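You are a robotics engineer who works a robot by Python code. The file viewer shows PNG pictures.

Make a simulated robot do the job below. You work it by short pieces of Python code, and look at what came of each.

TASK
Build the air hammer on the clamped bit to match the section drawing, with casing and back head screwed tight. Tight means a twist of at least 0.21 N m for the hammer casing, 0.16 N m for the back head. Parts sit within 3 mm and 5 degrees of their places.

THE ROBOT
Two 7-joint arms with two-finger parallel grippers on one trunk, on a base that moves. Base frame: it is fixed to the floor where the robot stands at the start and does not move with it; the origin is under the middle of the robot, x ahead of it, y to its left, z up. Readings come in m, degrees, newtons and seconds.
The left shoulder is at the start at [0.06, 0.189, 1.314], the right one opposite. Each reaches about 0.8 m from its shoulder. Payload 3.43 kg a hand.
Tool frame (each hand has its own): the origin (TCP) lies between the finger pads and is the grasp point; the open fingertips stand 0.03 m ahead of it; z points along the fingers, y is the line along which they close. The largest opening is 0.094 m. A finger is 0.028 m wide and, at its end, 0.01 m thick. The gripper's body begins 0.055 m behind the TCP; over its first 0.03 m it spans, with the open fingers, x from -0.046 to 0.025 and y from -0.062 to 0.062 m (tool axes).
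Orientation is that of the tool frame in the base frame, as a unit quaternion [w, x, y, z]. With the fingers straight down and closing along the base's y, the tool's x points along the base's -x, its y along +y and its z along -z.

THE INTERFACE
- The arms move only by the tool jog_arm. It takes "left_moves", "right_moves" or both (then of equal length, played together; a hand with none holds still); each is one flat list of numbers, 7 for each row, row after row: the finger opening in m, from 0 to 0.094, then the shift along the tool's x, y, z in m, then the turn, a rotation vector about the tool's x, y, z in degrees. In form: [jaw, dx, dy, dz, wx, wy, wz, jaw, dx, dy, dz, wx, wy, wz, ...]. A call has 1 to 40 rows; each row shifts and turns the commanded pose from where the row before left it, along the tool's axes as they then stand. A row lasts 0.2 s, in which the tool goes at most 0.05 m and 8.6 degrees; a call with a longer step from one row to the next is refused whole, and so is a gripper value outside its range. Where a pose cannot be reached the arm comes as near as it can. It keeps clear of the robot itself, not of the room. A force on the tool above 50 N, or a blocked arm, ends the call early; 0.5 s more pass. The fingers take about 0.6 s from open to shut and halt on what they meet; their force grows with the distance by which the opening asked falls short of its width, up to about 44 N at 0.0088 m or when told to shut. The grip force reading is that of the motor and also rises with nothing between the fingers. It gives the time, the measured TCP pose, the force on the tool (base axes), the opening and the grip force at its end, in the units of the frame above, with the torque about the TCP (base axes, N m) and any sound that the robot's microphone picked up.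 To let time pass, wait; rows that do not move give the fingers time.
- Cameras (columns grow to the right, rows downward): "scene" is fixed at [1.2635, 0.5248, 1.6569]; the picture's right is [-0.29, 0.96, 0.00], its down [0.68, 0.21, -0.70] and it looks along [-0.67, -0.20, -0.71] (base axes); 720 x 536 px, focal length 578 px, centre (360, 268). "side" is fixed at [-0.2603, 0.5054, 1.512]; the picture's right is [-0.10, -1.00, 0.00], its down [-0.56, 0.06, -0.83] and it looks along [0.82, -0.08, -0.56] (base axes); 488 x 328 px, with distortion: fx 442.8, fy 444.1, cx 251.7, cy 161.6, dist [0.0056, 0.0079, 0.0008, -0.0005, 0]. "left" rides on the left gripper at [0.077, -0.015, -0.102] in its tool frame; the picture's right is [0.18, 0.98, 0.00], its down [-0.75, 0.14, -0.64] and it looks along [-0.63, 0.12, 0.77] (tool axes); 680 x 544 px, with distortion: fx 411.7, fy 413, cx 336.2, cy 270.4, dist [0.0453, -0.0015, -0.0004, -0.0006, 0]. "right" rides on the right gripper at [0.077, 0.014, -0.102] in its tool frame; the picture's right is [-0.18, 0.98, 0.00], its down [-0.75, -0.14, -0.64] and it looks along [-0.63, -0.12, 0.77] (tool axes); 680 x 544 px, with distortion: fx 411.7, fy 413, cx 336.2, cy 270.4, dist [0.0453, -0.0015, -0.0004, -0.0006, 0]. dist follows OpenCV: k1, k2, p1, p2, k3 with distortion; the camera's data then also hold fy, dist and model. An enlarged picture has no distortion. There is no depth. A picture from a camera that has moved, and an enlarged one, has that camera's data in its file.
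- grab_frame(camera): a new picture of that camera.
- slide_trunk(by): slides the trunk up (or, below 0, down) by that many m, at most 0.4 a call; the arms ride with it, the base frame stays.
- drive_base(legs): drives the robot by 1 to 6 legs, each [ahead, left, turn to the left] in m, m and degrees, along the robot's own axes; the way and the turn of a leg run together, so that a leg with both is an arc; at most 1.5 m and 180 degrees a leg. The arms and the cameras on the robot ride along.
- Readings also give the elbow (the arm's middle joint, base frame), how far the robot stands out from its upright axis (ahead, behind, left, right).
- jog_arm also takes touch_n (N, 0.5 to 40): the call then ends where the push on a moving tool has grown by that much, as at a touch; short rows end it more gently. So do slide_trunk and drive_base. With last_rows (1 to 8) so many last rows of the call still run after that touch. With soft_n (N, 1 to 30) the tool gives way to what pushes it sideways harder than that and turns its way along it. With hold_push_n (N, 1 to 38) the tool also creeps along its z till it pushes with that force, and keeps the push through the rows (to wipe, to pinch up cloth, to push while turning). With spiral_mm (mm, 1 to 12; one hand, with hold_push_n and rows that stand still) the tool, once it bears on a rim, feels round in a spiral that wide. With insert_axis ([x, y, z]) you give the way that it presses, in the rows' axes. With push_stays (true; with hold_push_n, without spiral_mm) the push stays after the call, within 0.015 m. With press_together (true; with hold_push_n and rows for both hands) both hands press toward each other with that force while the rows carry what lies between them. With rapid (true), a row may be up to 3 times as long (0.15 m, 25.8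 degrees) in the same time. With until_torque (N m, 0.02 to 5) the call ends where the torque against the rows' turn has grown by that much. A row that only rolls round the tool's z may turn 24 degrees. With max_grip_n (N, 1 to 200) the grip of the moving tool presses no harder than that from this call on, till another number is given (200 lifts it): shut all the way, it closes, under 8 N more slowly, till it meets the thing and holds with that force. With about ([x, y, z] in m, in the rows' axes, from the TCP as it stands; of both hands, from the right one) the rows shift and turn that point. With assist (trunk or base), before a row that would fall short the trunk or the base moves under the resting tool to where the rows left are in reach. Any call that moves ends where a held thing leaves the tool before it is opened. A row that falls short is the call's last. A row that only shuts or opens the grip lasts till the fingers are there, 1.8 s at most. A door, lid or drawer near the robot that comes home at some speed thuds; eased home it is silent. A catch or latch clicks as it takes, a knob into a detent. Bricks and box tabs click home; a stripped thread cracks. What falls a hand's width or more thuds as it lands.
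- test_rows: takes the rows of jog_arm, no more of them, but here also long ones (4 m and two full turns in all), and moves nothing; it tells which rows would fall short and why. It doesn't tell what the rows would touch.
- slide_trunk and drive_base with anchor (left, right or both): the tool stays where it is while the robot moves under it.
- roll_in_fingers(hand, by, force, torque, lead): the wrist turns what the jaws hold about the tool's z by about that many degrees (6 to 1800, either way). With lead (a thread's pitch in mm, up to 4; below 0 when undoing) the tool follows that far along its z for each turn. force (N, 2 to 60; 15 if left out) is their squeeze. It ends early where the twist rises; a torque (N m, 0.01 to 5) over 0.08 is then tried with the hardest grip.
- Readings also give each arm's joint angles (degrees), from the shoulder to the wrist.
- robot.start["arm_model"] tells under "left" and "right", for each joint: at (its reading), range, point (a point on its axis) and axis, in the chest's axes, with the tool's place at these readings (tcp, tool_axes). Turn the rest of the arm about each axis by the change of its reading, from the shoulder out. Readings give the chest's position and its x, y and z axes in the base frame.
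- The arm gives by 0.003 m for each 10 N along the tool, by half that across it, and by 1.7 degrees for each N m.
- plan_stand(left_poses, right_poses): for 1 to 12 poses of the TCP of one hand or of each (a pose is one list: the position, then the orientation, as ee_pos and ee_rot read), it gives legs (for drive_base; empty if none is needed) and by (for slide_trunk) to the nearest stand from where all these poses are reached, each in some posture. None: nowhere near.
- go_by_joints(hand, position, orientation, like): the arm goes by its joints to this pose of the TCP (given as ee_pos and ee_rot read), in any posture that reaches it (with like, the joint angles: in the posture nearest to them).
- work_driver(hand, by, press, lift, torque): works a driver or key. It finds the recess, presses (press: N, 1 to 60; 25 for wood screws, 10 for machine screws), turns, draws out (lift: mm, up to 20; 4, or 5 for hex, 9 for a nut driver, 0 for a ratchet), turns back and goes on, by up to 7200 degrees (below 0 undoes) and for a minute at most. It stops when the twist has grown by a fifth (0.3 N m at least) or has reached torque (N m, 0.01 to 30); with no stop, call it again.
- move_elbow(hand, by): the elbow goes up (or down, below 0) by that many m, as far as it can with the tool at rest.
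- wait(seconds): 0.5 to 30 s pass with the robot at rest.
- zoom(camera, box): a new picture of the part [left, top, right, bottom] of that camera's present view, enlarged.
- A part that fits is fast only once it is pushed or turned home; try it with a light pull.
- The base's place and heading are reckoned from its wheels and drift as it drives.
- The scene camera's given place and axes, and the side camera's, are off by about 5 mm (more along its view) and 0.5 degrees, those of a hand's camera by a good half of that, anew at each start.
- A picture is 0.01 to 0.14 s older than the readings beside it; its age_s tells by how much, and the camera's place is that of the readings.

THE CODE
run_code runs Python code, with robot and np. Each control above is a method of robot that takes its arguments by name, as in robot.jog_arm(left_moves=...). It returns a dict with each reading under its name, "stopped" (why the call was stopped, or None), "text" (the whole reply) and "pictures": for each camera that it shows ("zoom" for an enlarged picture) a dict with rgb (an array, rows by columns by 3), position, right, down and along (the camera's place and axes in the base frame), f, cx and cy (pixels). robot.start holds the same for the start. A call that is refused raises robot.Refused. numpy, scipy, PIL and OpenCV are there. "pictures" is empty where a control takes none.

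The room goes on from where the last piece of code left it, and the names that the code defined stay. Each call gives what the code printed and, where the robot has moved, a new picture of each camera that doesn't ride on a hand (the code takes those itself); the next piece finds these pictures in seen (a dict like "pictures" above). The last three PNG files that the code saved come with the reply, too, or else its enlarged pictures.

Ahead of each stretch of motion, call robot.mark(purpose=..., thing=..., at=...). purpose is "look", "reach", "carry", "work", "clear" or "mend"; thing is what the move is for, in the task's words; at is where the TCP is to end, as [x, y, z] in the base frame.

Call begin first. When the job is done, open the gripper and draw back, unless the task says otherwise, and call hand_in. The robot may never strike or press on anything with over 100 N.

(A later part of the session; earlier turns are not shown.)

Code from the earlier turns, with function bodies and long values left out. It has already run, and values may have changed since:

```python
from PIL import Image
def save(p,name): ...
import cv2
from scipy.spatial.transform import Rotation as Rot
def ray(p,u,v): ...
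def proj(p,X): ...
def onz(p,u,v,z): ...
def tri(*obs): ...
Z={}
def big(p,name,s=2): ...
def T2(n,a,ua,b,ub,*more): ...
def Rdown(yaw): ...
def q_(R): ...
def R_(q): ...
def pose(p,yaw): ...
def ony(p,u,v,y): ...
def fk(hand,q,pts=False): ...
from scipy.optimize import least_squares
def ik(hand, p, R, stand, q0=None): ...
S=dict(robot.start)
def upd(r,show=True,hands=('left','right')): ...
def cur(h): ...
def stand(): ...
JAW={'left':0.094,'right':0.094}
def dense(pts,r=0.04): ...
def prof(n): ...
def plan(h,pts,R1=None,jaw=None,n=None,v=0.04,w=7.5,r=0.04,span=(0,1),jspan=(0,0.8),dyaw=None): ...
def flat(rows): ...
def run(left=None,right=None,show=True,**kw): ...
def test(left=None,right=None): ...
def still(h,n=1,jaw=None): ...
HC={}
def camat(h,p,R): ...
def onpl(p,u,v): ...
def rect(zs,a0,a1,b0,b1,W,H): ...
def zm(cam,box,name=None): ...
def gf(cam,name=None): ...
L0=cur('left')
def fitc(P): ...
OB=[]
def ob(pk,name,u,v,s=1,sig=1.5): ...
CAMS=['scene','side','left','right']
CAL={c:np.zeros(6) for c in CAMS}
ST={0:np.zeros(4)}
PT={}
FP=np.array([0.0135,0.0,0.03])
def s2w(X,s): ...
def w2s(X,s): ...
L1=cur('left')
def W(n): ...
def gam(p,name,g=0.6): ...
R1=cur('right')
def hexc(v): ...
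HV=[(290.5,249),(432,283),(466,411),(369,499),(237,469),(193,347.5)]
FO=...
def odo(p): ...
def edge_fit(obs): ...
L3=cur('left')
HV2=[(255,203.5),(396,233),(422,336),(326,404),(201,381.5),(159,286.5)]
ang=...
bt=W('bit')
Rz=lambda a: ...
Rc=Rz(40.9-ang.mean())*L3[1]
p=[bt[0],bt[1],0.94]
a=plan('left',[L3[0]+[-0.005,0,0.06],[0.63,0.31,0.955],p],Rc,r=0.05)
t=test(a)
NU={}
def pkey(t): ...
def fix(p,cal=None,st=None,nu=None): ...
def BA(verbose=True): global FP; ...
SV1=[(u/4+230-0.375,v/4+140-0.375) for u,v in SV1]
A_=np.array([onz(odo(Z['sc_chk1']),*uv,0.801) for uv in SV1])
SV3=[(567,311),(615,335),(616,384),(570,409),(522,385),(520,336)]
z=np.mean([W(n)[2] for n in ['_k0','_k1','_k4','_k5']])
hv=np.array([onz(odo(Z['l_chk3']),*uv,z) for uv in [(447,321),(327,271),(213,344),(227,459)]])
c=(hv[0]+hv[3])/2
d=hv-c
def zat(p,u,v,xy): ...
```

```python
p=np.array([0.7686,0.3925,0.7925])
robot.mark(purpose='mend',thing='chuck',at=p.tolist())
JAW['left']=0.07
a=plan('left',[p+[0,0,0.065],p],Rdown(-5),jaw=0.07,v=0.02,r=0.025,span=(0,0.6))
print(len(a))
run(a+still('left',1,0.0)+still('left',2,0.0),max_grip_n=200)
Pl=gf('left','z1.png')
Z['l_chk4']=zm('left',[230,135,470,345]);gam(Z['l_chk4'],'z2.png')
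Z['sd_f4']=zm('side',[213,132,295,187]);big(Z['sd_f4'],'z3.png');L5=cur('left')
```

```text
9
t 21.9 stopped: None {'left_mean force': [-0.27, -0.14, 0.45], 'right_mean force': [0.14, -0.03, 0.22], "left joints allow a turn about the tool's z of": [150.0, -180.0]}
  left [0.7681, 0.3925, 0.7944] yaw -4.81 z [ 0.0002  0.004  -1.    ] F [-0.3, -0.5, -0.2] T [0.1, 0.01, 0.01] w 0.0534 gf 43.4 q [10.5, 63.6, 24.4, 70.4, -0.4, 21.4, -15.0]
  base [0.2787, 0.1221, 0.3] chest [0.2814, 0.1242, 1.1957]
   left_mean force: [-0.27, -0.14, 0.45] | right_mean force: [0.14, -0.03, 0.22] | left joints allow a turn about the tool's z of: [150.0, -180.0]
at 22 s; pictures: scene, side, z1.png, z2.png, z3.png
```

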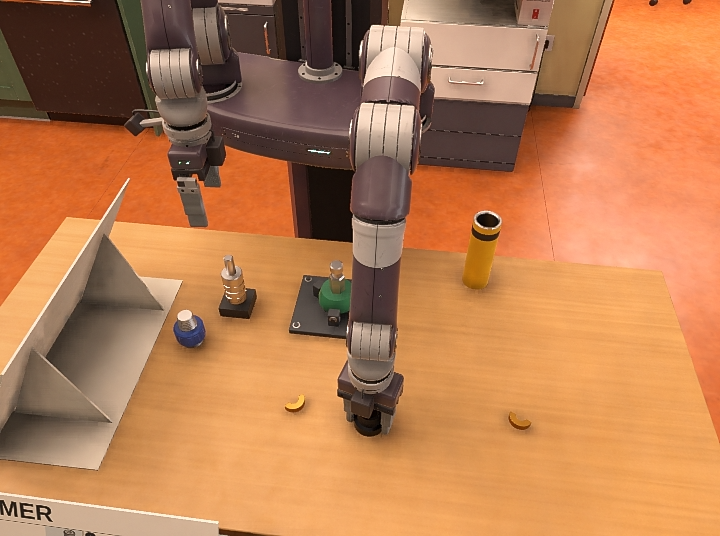

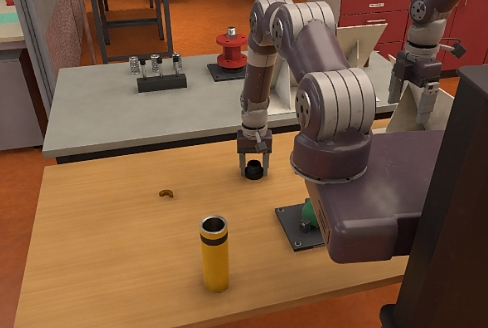

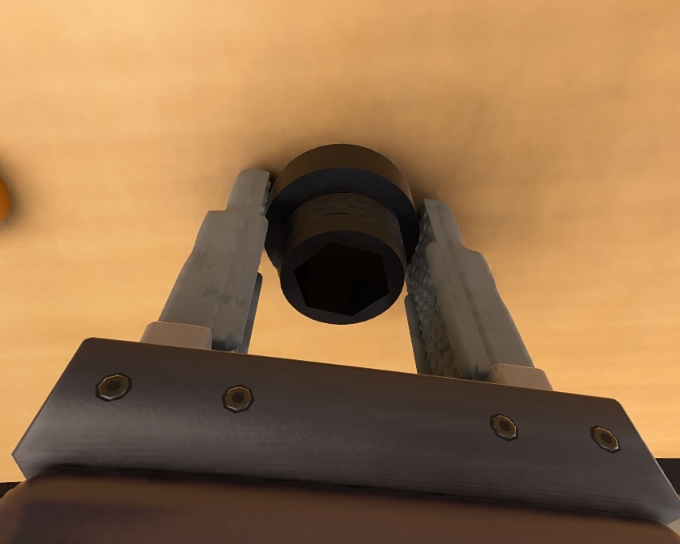

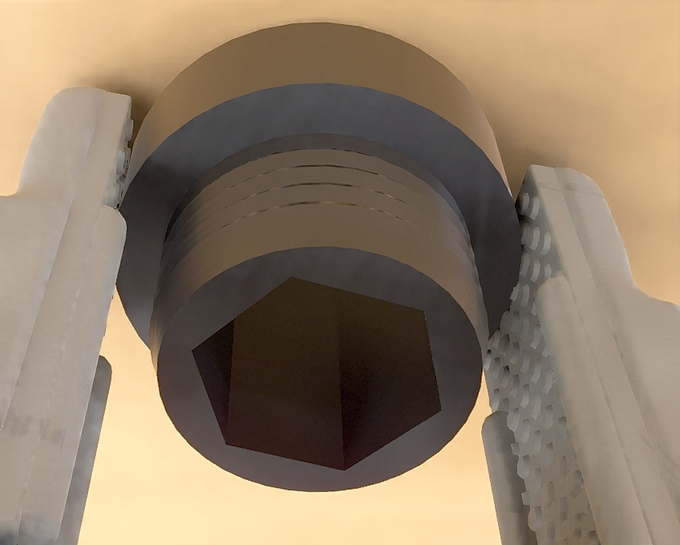

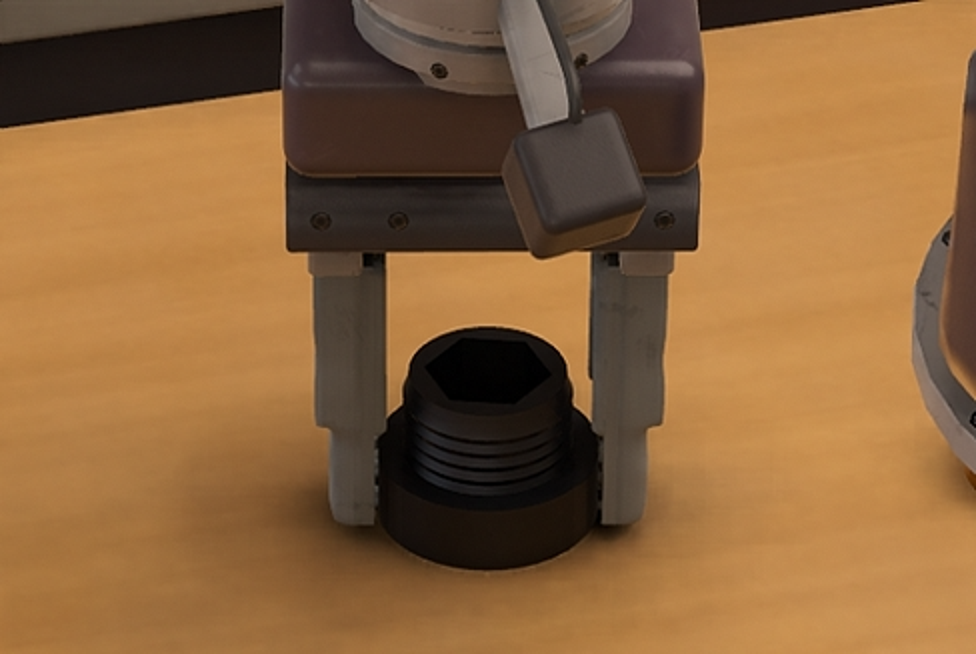

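```python
bt=W('bit')
robot.mark(purpose='carry',thing='chuck',at=[bt[0],bt[1],0.854])
run(plan('left',[L5[0]+[0,0,0.02]],n=3)+still('left',2))
Z['l_chk5']=zm('left',[230,135,470,345]);gam(Z['l_chk5'],'z2.png')
Z['sd_f5']=zm('side',[213,132,295,187]);big(Z['sd_f5'],'z3.png')
```

```text
t 23.1 stopped: None {'left_mean force': [0.2, 0.1, -3.37], 'right_mean force': [0.24, -0.02, -0.28], "left joints allow a turn about the tool's z of": [150.0, -180.0]}
  left [0.7685, 0.3931, 0.8155] yaw -4.81 z [ 0.  0. -1.] F [-0.2, 0.0, -3.2] T [0.01, 0.01, 0.0] w 0.0534 gf 44.0 q [10.5, 59.8, 24.6, 73.1, 0.0, 22.3, -15.4]
  base [0.2787, 0.1221, 0.3] chest [0.2818, 0.1246, 1.1957]
   left_mean force: [0.2, 0.1, -3.37] | right_mean force: [0.24, -0.02, -0.28] | left joints allow a turn about the tool's z of: [150.0, -180.0]
at 23 s; pictures: scene, side, z2.png, z3.png
```

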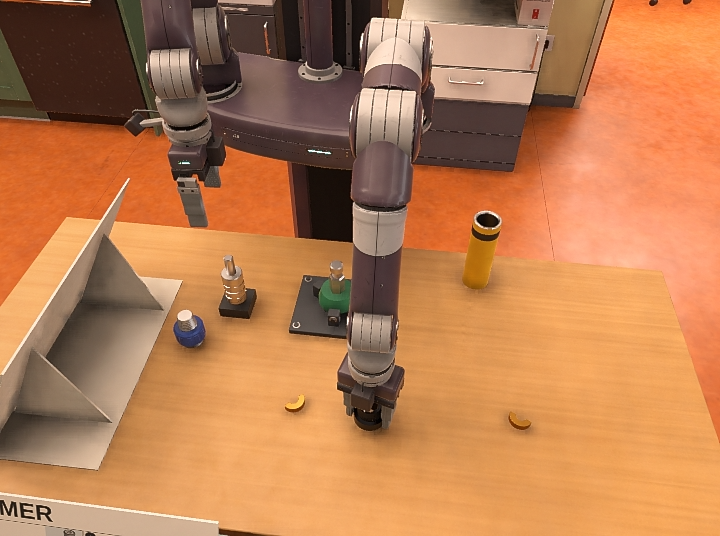

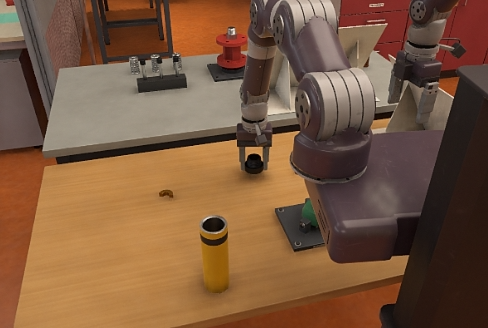

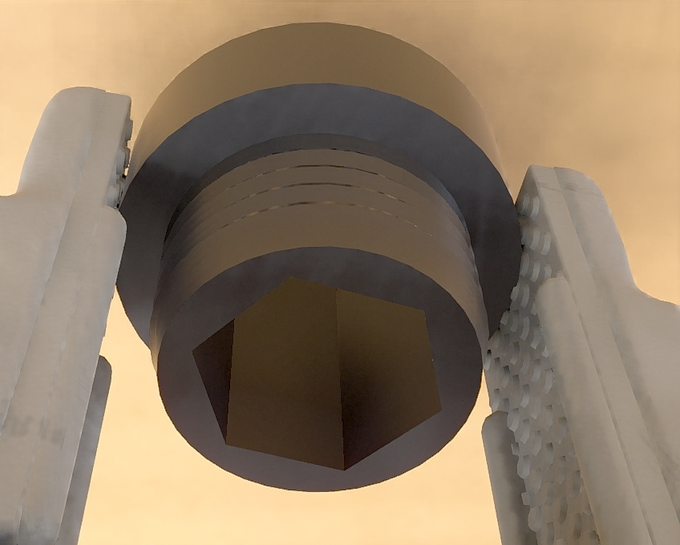

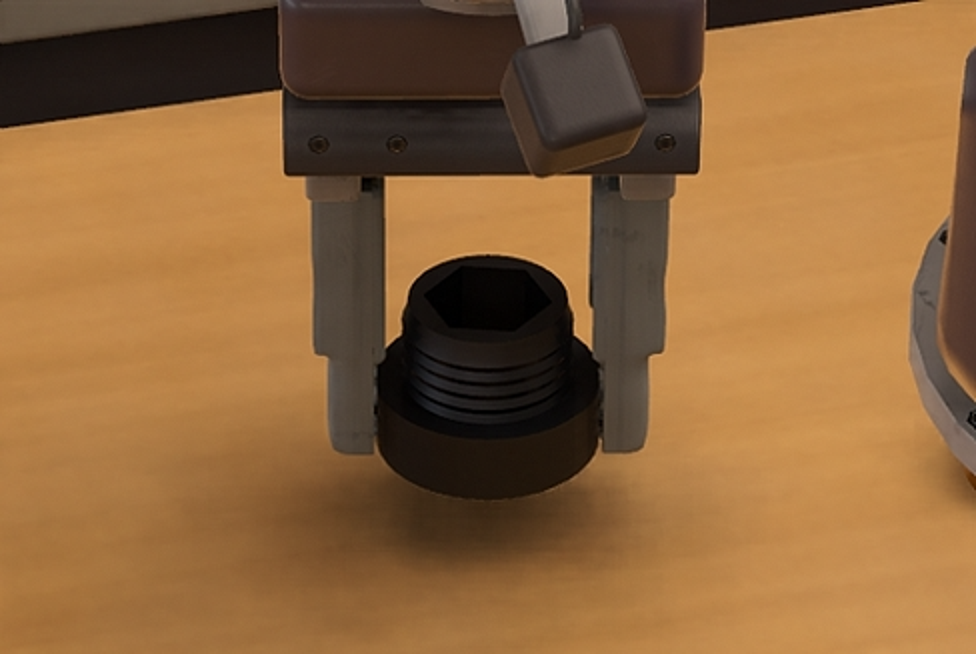

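```python
HV4=[(292,276.5),(424,310),(441.5,409.5),(345,470.5),(225.5,444),(191.5,351)]
for z in [0.8015,0.7995,0.8005]:
    hv=np.array([onz(odo(Z['l_chk4']),*uv,z) for uv in HV4]);c=hv.mean(0);d=hv-c;ang=np.degrees(np.arctan2(d[:,1],d[:,0]))%60
    off=L5[1].inv().apply(c-L5[0]);print(c,np.linalg.norm(d,axis=1).mean(),ang.mean(),off)
Rc=Rz(40.9-ang.mean())*L5[1]
p=np.array([bt[0],bt[1],0.938]);p0=cur('left')[0]
a=plan('left',[p0+[-0.005,0,0.04],[0.63,0.31,0.95],p],Rc,r=0.05,v=0.026)
t=test(a)
if 'every row' in t['text']:
    run(a+still('left',2))
    Pl=gf('left','z1.png');Pr=gf('right','z2.png');Z['sc_a']=zm('scene',[277,215,397,305]);gam(Z['sc_a'],'z3.png')
```

```text
[0.7669 0.3916 0.8015] 0.015078917956838377 17.94270510805588 [ 0.0011 -0.001  -0.0071]
[0.7687 0.3918 0.7995] 0.01540565618433324 17.94270510805583 [-0.0006 -0.0006 -0.0051]
[0.7678 0.3917 0.8005] 0.015242287070585824 17.942705108055865 [ 0.0002 -0.0008 -0.0061]
test: every row is in reach
t 26.6 stopped: None {'left_mean force': [-0.33, -0.04, -3.14], 'right_mean force': [0.2, -0.16, -0.54], "left joints allow a turn about the tool's z of": [0.0, -300.0]}
  left [0.5401, 0.2587, 0.9372] yaw 17.83 z [-0.0023  0.0017 -1.    ] F [0.7, 0.3, -2.9] T [0.02, 0.02, 0.01] w 0.0534 gf 43.8 q [-15.2, 4.8, 52.2, 121.6, -6.1, 1.4, 39.0]
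  base [0.2787, 0.1221, 0.3] chest [0.2811, 0.1223, 1.1961]
   left_mean force: [-0.33, -0.04, -3.14] | right_mean force: [0.2, -0.16, -0.54] | left joints allow a turn about the tool's z of: [0.0, -300.0]
at 27 s; pictures: scene, side, z1.png, z2.png, z3.png
```

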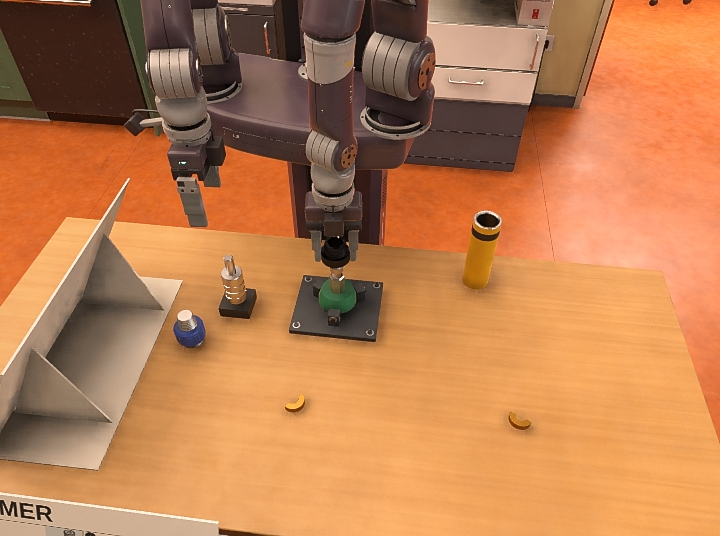

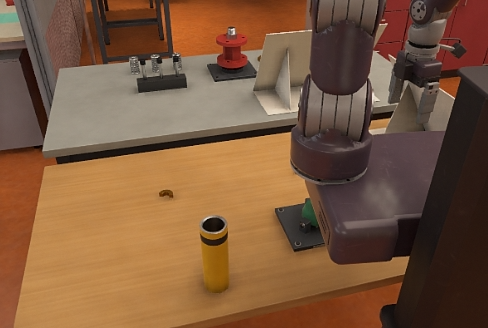

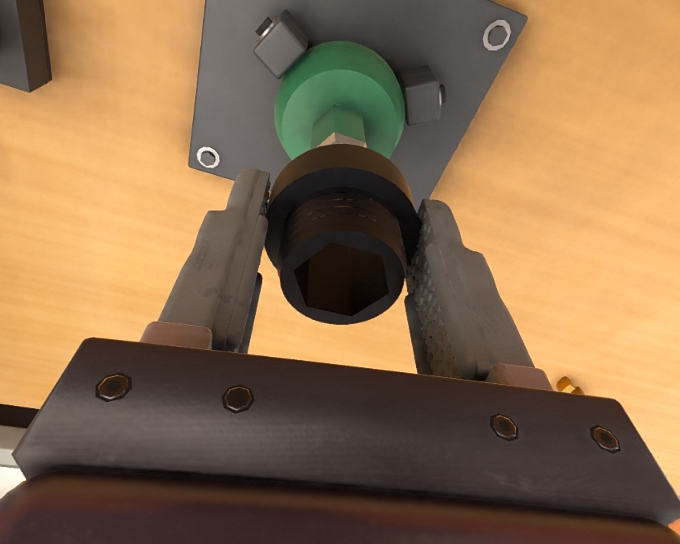

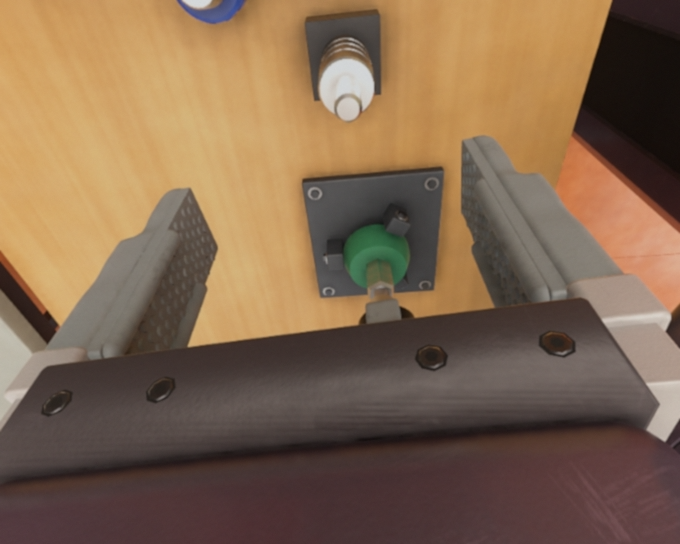

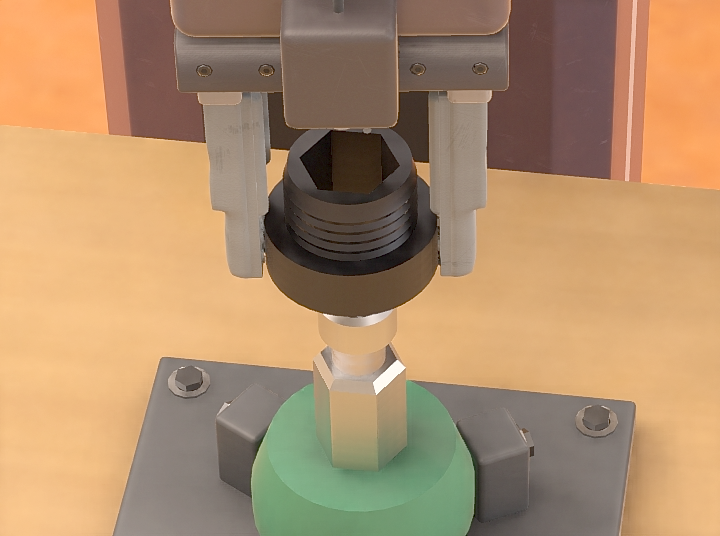

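```python
def circ(c,r,n=60):
    a=np.linspace(0,2*np.pi,n,endpoint=False);return np.array(c)+np.c_[r*np.cos(a),r*np.sin(a),0*a]
def overlay(p,sets,name,g=0.7,s=1,crop=None):
    im=(255*(p['rgb']/255.)**g).astype(np.uint8);o=np.zeros(2)
    if crop: im=im[crop[1]:crop[3],crop[0]:crop[2]];o=np.array(crop[:2])
    im=cv2.resize(im,None,fx=s,fy=s,interpolation=cv2.INTER_CUBIC);q=odo(p)
    for X,col in zip(sets,[(255,0,0),(0,255,255),(255,255,0),(255,0,255),(0,255,0),(0,0,255)]*3):
        for u,v in (proj(q,X)-o+0.5)*s-0.5:
            if abs(u)<5000 and abs(v)<5000: cv2.circle(im,(int(round(u*8)),int(round(v*8))),10,col,-1,cv2.LINE_AA,3)
    Image.fromarray(im).save(name)
L6=cur('left')
Z['l_bit6']=zm('left',[260,35,425,167]);Z['l_wa6']=zm('left',[440,0,554,91]);Z['l_wb6']=zm('left',[150,112,264,203])
hexp=lambda c,r,a:np.array(c)+np.array([[r*np.cos(t),r*np.sin(t),0] for t in np.radians(a+60*np.arange(6))])
overlay(Z['l_bit6'],[circ([bt[0],bt[1],0.8195],0.0305),hexp([bt[0],bt[1],0.8195],0.0148,40.9)],'z1.png',s=1.5)
cc=L6[0]+L6[1].apply(off);print(cc,bt)
overlay(Z['sc_a'],[circ([bt[0],bt[1],0.8195],0.0305),circ(cc-[0,0,0.0222],0.0268),circ(cc-[0,0,0.040],0.0268),hexp(cc,0.01525,40.7),circ(cc,0.019)],'z2.png',s=2.5,crop=[200,110,510,530])
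Image.fromarray(np.hstack([Z['l_wa6']['rgb'],Z['l_wb6']['rgb']])).save('z3.png')
print(proj(odo(Z['l_wa6']),W('wNL')),proj(odo(Z['l_wb6']),W('wFR')))
```

```text
[0.5401 0.2578 0.9433] [0.5414 0.2594 0.8876]
[[349.588  196.7595]] [[345.7985 268.7822]]
at 27 s; pictures: z1.png, z2.png, z3.png
```

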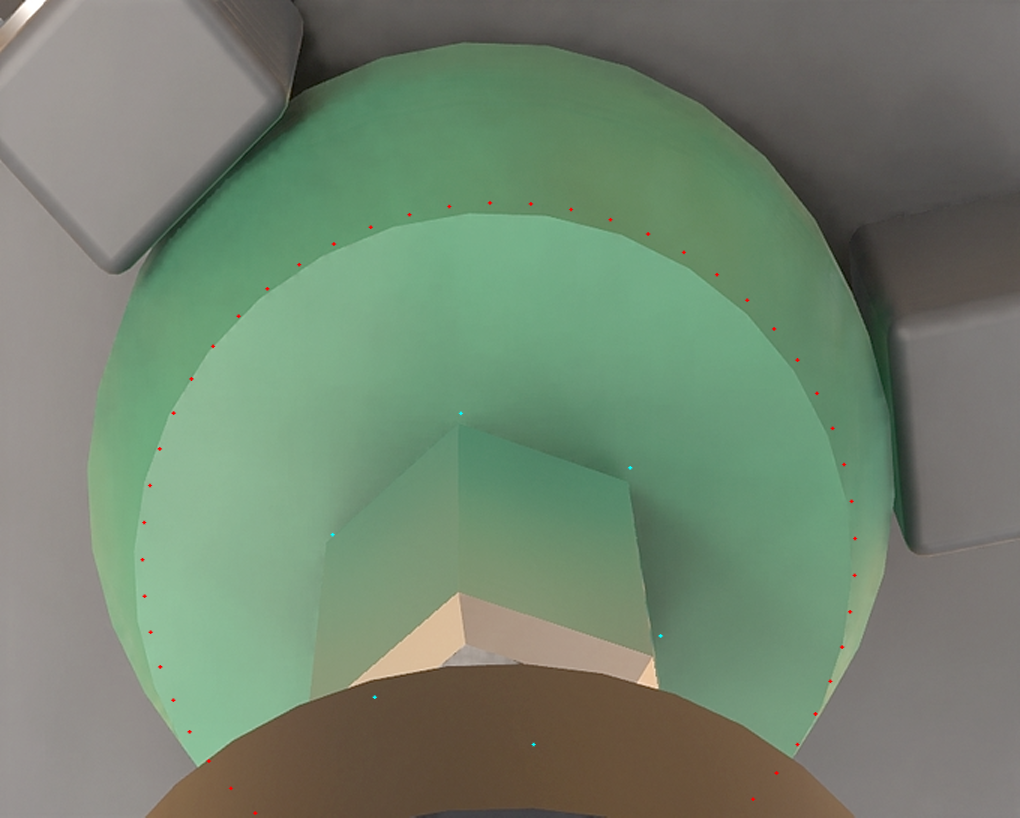

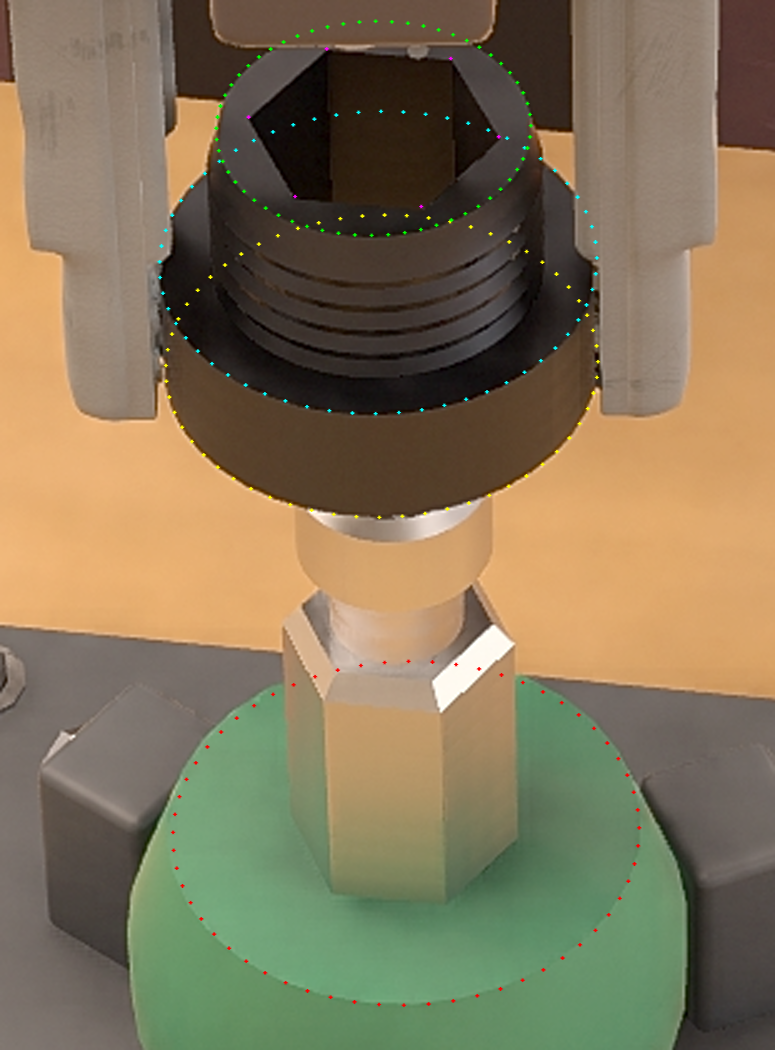

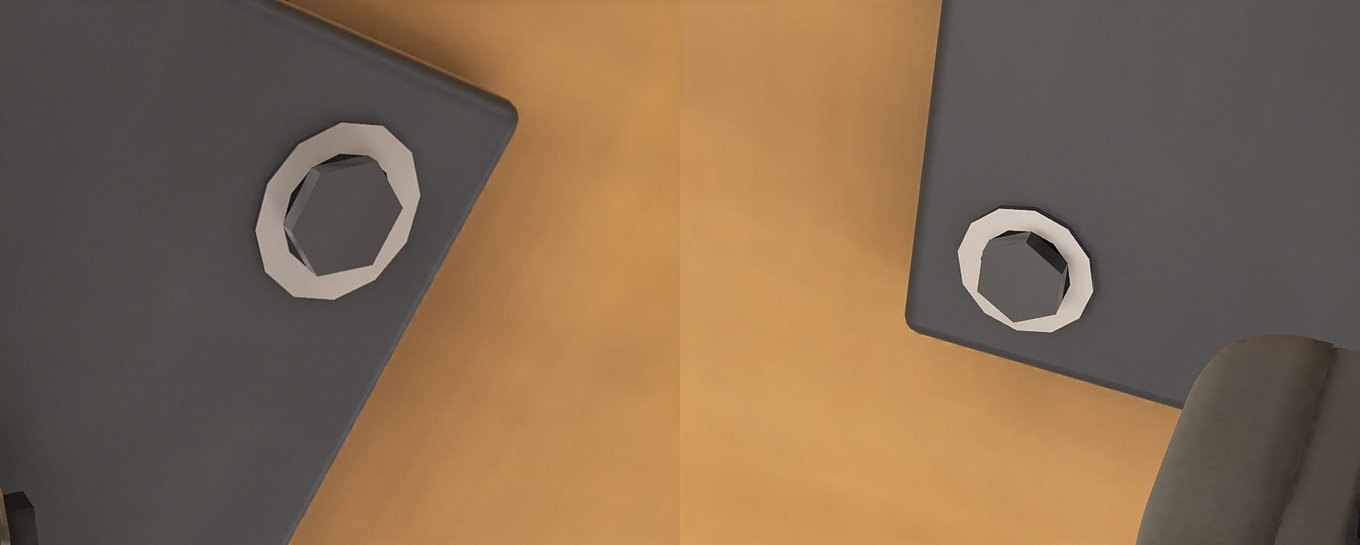

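```python
ob('l_wa6','wNL',338,211,sig=3);ob('l_wb6','wFR',346,270.5,sig=3)
AX=np.array([0.5419,0.2593])
Rc=Rdown(18.1)
o=Rc.apply(off);p=np.array([AX[0]-o[0],AX[1]-o[1],0.8505])
a=plan('left',[[p[0],p[1],0.929],p],Rc,r=0.003,v=0.0075,span=(0,0.1))
t=test(a)
if 'every row' in t['text']:
    run(a,touch_n=7)
    Pl=gf('left','z1.png');Z['sc_a']=zm('scene',[277,235,397,325]);gam(Z['sc_a'],'z3.png')
```

```text
test: every row is in reach
t 29.6 stopped: stopped in row 9 (left hand): the force on the tool changed by as much as was asked; the commanded pose now lies on the row's line, as far along as the tool got {"left joints allow a turn about the tool's z of": [360.0, -300.0], 'stopped in row 9 (left hand)': "the force on the tool changed by as much as was asked; the commanded pose now lies on the row's line, as far along as the tool got"}
  left [0.5414, 0.2598, 0.8867] yaw 18.3 z [-0.0003  0.002  -1.    ] F [0.9, -1.9, -2.8] T [-0.06, 0.02, 0.02] w 0.0534 gf 43.6 q [-14.5, 2.8, 72.1, 104.6, -8.9, 0.5, 41.5]
  base [0.2787, 0.1221, 0.3] chest [0.2811, 0.1218, 1.1961]
   left joints allow a turn about the tool's z of: [360.0, -300.0] | stopped in row 9 (left hand): the force on the tool changed by as much as was asked; the commanded pose now lies on the row's line, as far along as the tool got
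at 30 s; pictures: scene, side, z1.png, z3.png
```

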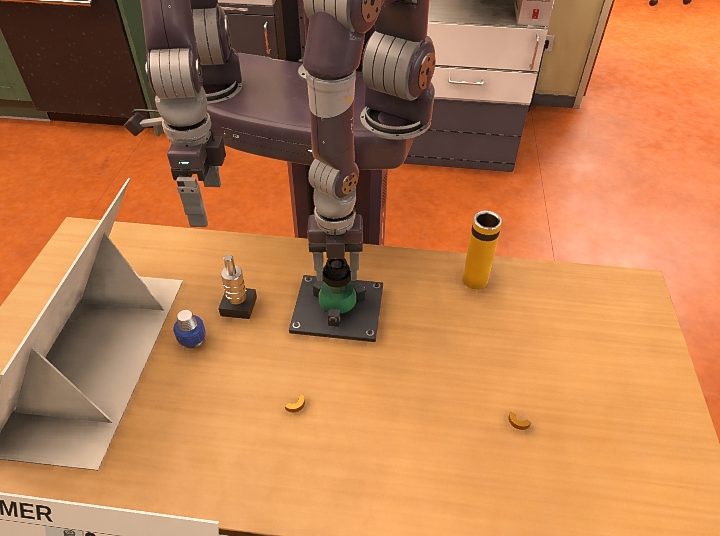

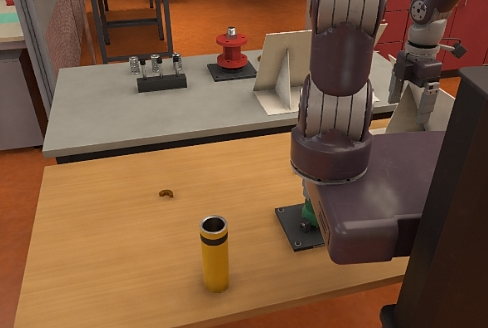

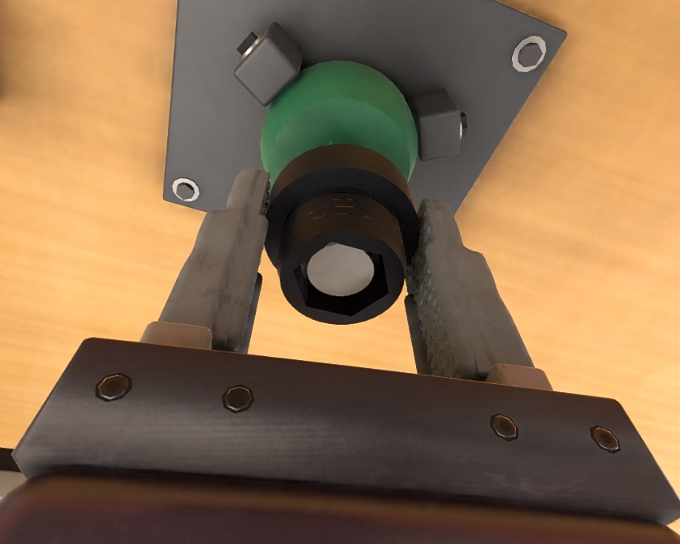

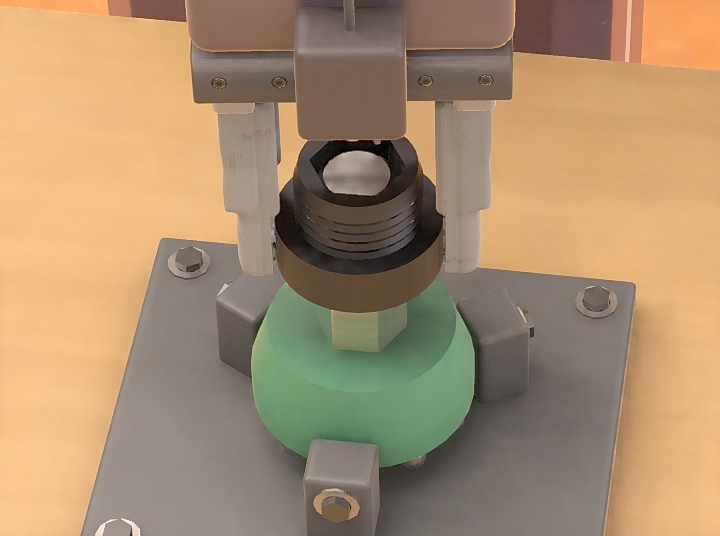

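```python
p0=cur('left')[0]
a=plan('left',[[p0[0]+0.0002,p0[1]-0.0002,0.8505]],v=0.005)
run(a,touch_n=10)
Pl=gf('left','z1.png');Z['sc_a']=zm('scene',[277,235,397,325]);gam(Z['sc_a'],'z3.png')
```

```text
t 32.3 stopped: stopped in row 10 (left hand): the force on the tool changed by as much as was asked; the commanded pose now lies on the row's line, as far along as the tool got {"left joints allow a turn about the tool's z of": [360.0, -300.0], 'stopped in row 10 (left hand)': "the force on the tool changed by as much as was asked; the commanded pose now lies on the row's line, as far along as the tool got"}
  left [0.5422, 0.2597, 0.8533] yaw 18.3 z [-0.0026  0.0036 -1.    ] F [0.0, -5.8, 0.4] T [-0.07, 0.0, -0.02] w 0.0534 gf 43.8 q [-14.5, 3.8, 82.8, 92.9, -9.9, 0.8, 42.5]
  base [0.2787, 0.1221, 0.3] chest [0.281, 0.1227, 1.1953]
   left joints allow a turn about the tool's z of: [360.0, -300.0] | stopped in row 10 (left hand): the force on the tool changed by as much as was asked; the commanded pose now lies on the row's line, as far along as the tool got
at 32 s; pictures: scene, side, z1.png, z3.png
```

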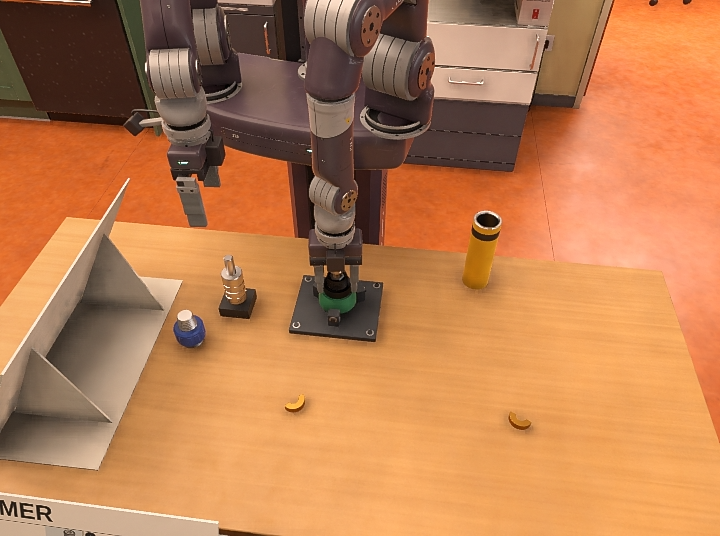

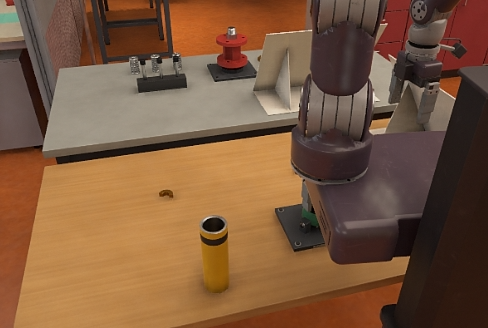

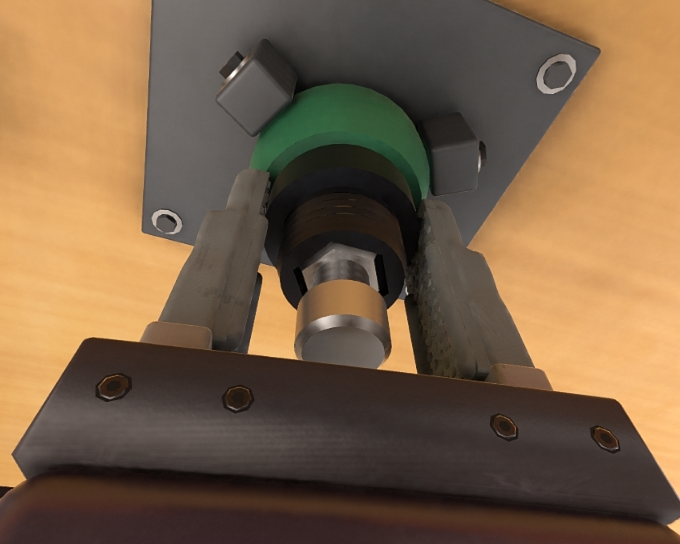

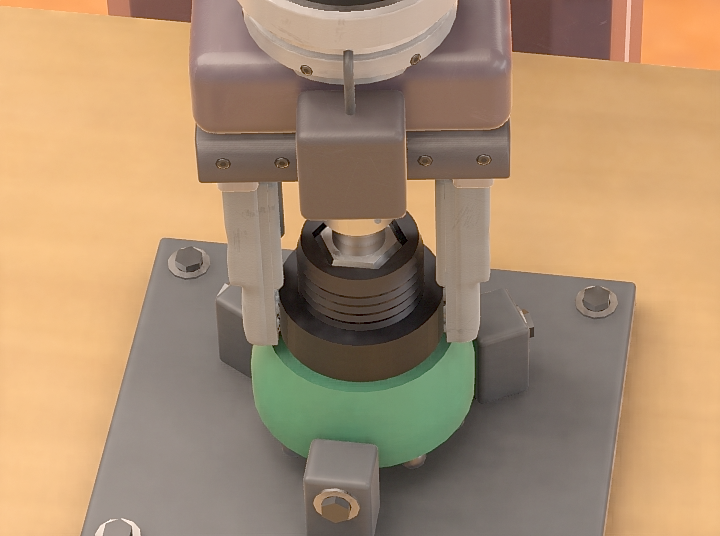

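```python
def ringpose(a,b):
    A,B=W(a),W(b);m=(A+B)/2;e=B-A;t=np.degrees(np.arctan2(e[1],e[0]));t=(t+90+90)%180-90
    return m,t
m2,t2=ringpose('r2a','r2b');m1,t1=ringpose('r1a','r1b');print(m2,t2,m1,t1)
p0=cur('left')[0]
robot.mark(purpose='clear',thing='chuck',at=[p0[0],p0[1],0.935])
run(still('left',1,0.068),show=False)
p=np.array([m2[0],m2[1],0.795])
a=plan('left',[[p0[0]+0.003,p0[1]+0.001,0.95],[0.62,0.40,0.93],p+[0,0,0.05],p],Rdown(t2),jaw=0.054,r=0.03,span=(0.2,0.85),jspan=(0.3,0.8))
t=test(a)
if 'every row' in t['text']:
    robot.mark(purpose='reach',thing='first half ring',at=[m2[0],m2[1],0.791])
    run(a)
    Z['l_r27']=zm('left',[255,120,435,264],'z1.png');L7=cur('left')
    Z['sc_a']=zm('scene',[277,245,397,335]);gam(Z['sc_a'],'z2.png')
    Z['sd_f7']=zm('side',[126,160,208,215]);big(Z['sd_f7'],'z3.png')
```

```text
[0.6873 0.6378 0.7722] -15.160766647306104 [0.7712 0.2556 0.7726] 54.44278168644934
test: every row is in reach
t 37.1 stopped: None {"left joints allow a turn about the tool's z of": [110.0, -230.0]}
  left [0.6861, 0.6409, 0.7959] yaw -15.06 z [ 0.0054 -0.0048 -1.    ] F [-0.4, 0.4, 0.3] T [0.02, -0.01, -0.01] w 0.0543 gf 0.0 q [43.6, 65.4, 32.7, 48.3, 0.8, 33.3, -59.5]
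  base [0.2787, 0.1221, 0.3] chest [0.2802, 0.1247, 1.1987]
   left joints allow a turn about the tool's z of: [110.0, -230.0]
at 37 s; pictures: scene, side, z1.png, z2.png, z3.png
```

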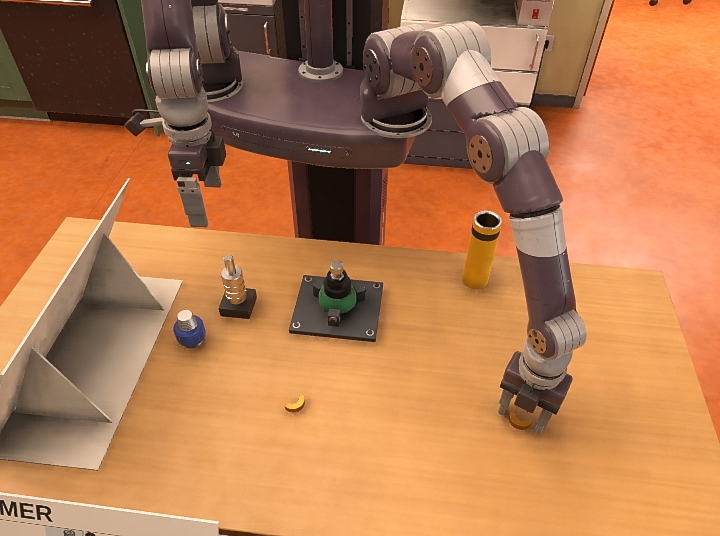

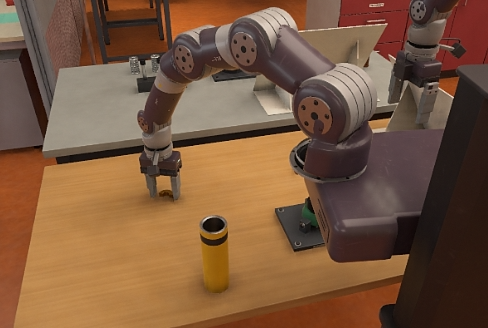

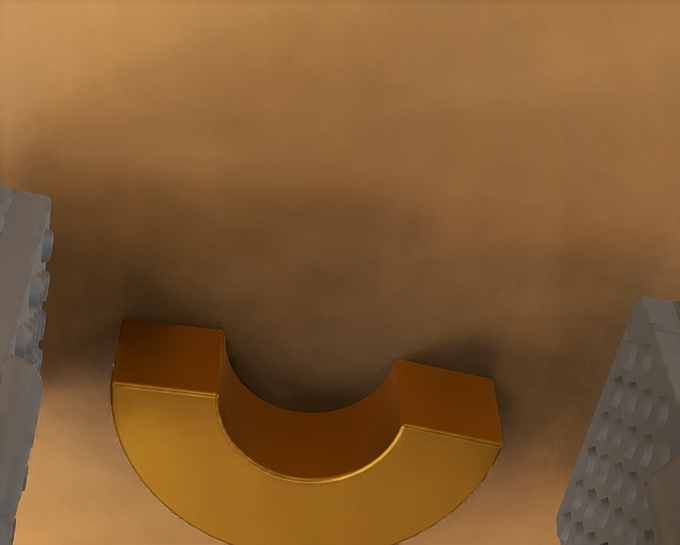

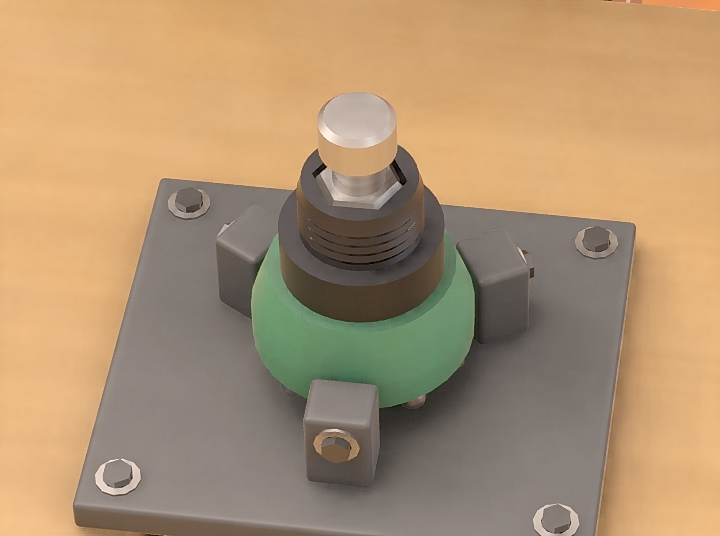

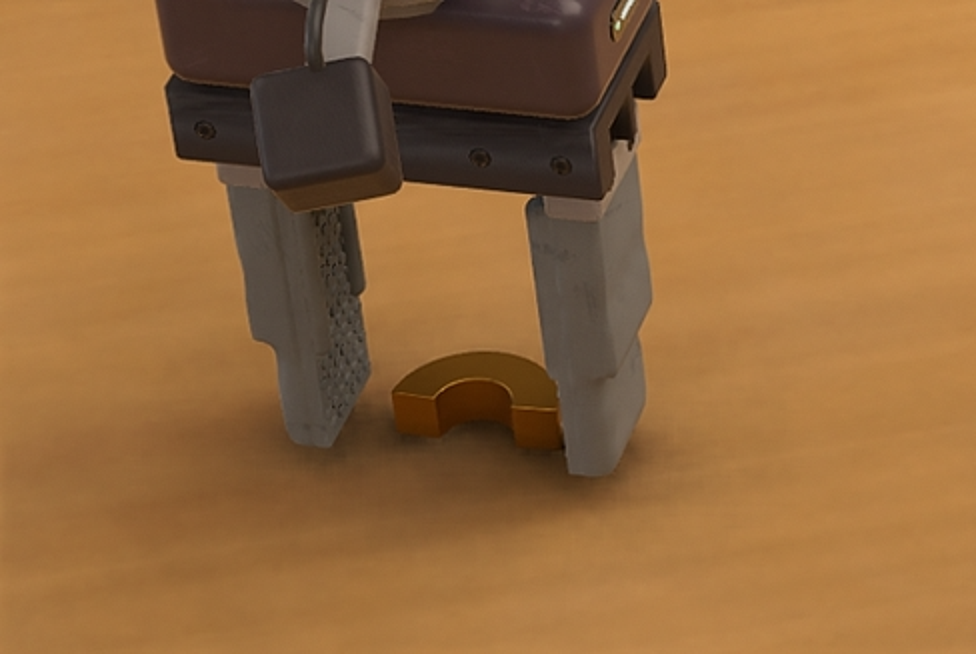

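```python
r=robot.grab_frame(camera='left');print([k for k in r if k!='pictures'])
def live(h):
    c=robot.grab_frame(camera=h)['pictures'][h]
    A=np.array([c[k] for k in('right','down','along')]).T;B=np.array([HC[h][k] for k in('right','down','along')]).T
    R=Rot.from_matrix(A@np.linalg.inv(B));p=c['position']-R.apply(HC[h]['position']);return p,R
print(live('left')[0],cur('left')[0])
A=onz(odo(Z['l_r27']),112,382,0.7722);B=onz(odo(Z['l_r27']),503,445,0.7722);m=(A+B)/2;e=B-A
tt=np.degrees(np.arctan2(e[1],e[0]))-90;print(A,B,m,np.linalg.norm(e),tt,zat(odo(Z['l_r27']),121,320,A))
p=np.array([m[0],m[1],0.7915])
if np.linalg.norm(m-m2)<0.002:
    run(plan('left',[p],Rdown(tt),n=2)+still('left',1,0.0)+still('left',2,0.0))
    Z['l_r28']=zm('left',[255,150,435,294],'z1.png');L8=cur('left')
    Z['sd_f8']=zm('side',[126,160,208,215]);big(Z['sd_f8'],'z3.png')
```

```text
['stopped', 'text', 'taken']
[0.6865 0.6377 0.7959] [0.6861 0.6409 0.7959]
[0.683  0.6187 0.7722] [0.6933 0.6556 0.7722] [0.6882 0.6372 0.7722] 0.03824283942934006 -15.51607261629438 [0.683  0.6185 0.7611]
t 38.8 stopped: None {'left_mean force': [0.2, 0.31, 0.87], 'right_mean force': [0.12, -0.26, 0.07], "left joints allow a turn about the tool's z of": [110.0, -230.0]}
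  left [0.6884, 0.6356, 0.7926] yaw -15.63 z [ 0.0005  0.004  -1.    ] F [0.6, -0.6, 1.0] T [0.0, -0.04, -0.02] w 0.0375 gf 44.0 q [42.8, 66.2, 32.7, 47.9, -0.1, 32.9, -58.4]
  base [0.2787, 0.1221, 0.3] chest [0.2801, 0.1244, 1.1987]
   left_mean force: [0.2, 0.31, 0.87] | right_mean force: [0.12, -0.26, 0.07] | left joints allow a turn about the tool's z of: [110.0, -230.0]
at 39 s; pictures: scene, side, z1.png, z3.png
```

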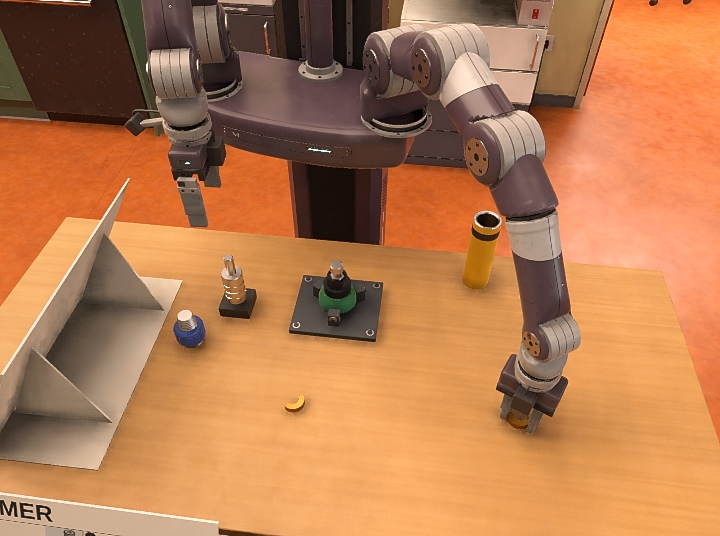

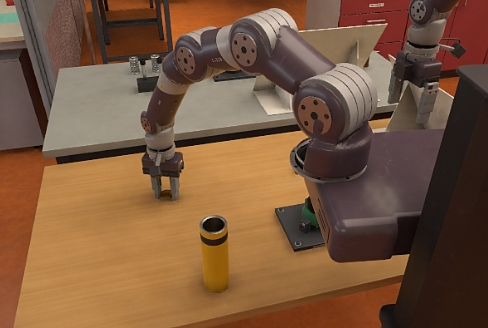

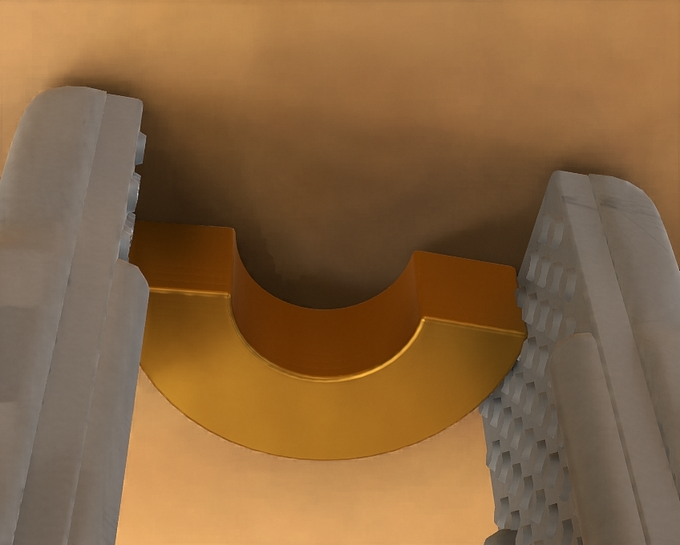

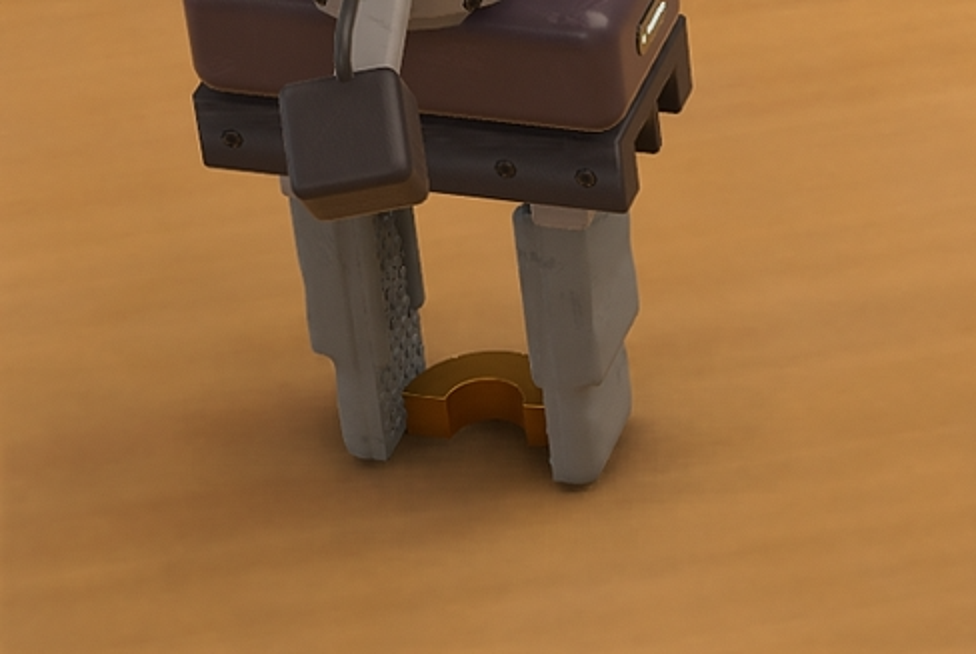

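```python
def toolof(c,h):
    A=np.array([c[k] for k in('right','down','along')]).T;B=np.array([HC[h][k] for k in('right','down','along')]).T
    R=Rot.from_matrix(A@np.linalg.inv(B));return c['position']-R.apply(HC[h]['position']),R
cur=live
R1n=toolof(Z['r_fa1'],'right');L1n=toolof(Z['l_r21'],'left');L0n=toolof(Z['l_fa0'],'left')
print(R1n[0]-R1[0],L1n[0]-L1[0],L0n[0]-L0[0])
FO=[(f[0],R1n if f[1] is R1 else L1n if f[1] is L1 else L0n,*f[2:]) for f in FO]
for k,z_ in Z.items():
    if 'tool' in z_: z_['tool']=toolof(z_,z_['cam'])
ob('l_r27','r2a',112,382,sig=4);ob('l_r27','r2b',503,445,sig=4)
NU.clear();BA()
L8=cur('left');zr=W('r2a')[2]
A=onz(odo(Z['l_r28']),229,294,zr);B=onz(odo(Z['l_r28']),424,318,zr);C=onz(odo(Z['l_r28']),527,336,zr);m=(A+B)/2;e=B-A
tt=np.degrees(np.arctan2(e[1],e[0]))-90;print(m,np.linalg.norm(e),tt,np.degrees(np.arctan2(*(C-B)[1::-1]))-90)
cc,rr,ee=fitc([onz(odo(Z['l_r28']),*uv,zr) for uv in [(141,370),(200,426),(260,452),(330,460),(400,450),(460,421),(510,370),(527,336)]]);print(cc,rr,ee)
ro=L8[1].inv().apply(np.r_[cc,zr]-L8[0]);print('ring top centre in tool',ro)
```

```text
[ 0.0024 -0.0007  0.0021] [-0.0022  0.0004 -0.0015] [-0.0002 -0.0012  0.    ]
scene [0.4 0.7 6.6] [-0.12 -0.01 -0.2 ]
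side [-0.9  3.  -1.4] [-0.05  0.13 -0.34]
left [-2.7 -3.5 -1.1] [ 0.14 -0.04 -0.07]
right [ 1.8  1.8 -0.4] [ 0.04  0.21 -0.02]
FP [0.0138 0.0006 0.0298] ST {0: array([0., 0., 0., 0.]), 1: array([ 0.0028,  0.0032, -0.0001, -0.002 ])}
[[-0.1, -0.0, -0.0], [0.1, -0.0, 0.1], [-0.1, 0.0, 0.3], [-0.4, 0.1, -0.8], [0.9, -0.3, 0.3], [-0.3, 0.3, -0.2], [0.2, -0.5, 0.1], [-0.1, 0.4, 0.1]]
bit [0.5425 0.2584 0.8873]
cas [0.38   0.5105 0.9282]
chk [0.8435 0.4297 0.7998]
head [0.7001 0.0173 0.8356]
pis [0.5963 0.0649 0.9003]
r1a [0.7559 0.2655 0.7718]
r1b [0.7873 0.2432 0.772 ]
r2a [0.6826 0.6181 0.7711]
r2b [0.6926 0.6552 0.771 ]
wFL [0.5913 0.3395 0.7727]
wFR [0.6156 0.1979 0.7728]
wNL [0.4694 0.3182 0.773 ]
wNR [0.494  0.1766 0.7735]
rms 0.4 [('r_bit0', 'bit', 1.8), ('sc_bit', 'bit', 1.4), ('sc_rf1', 'f', 1.2), ('r_bit0', 'wNL', 0.9), ('sd_bit', 'wNR', 0.9), ('sd_bit', 'bit', 0.9)]
[0.6867 0.6351 0.7711] 0.01829737167501758 -13.503335759651392 -16.920427090101597
[0.6861 0.6351] 0.01936890068833494 0.00010113533414009973
ring top centre in tool [ 0.0022 -0.0001  0.0194]
at 39 s; pictures: none, as the robot has not moved
```

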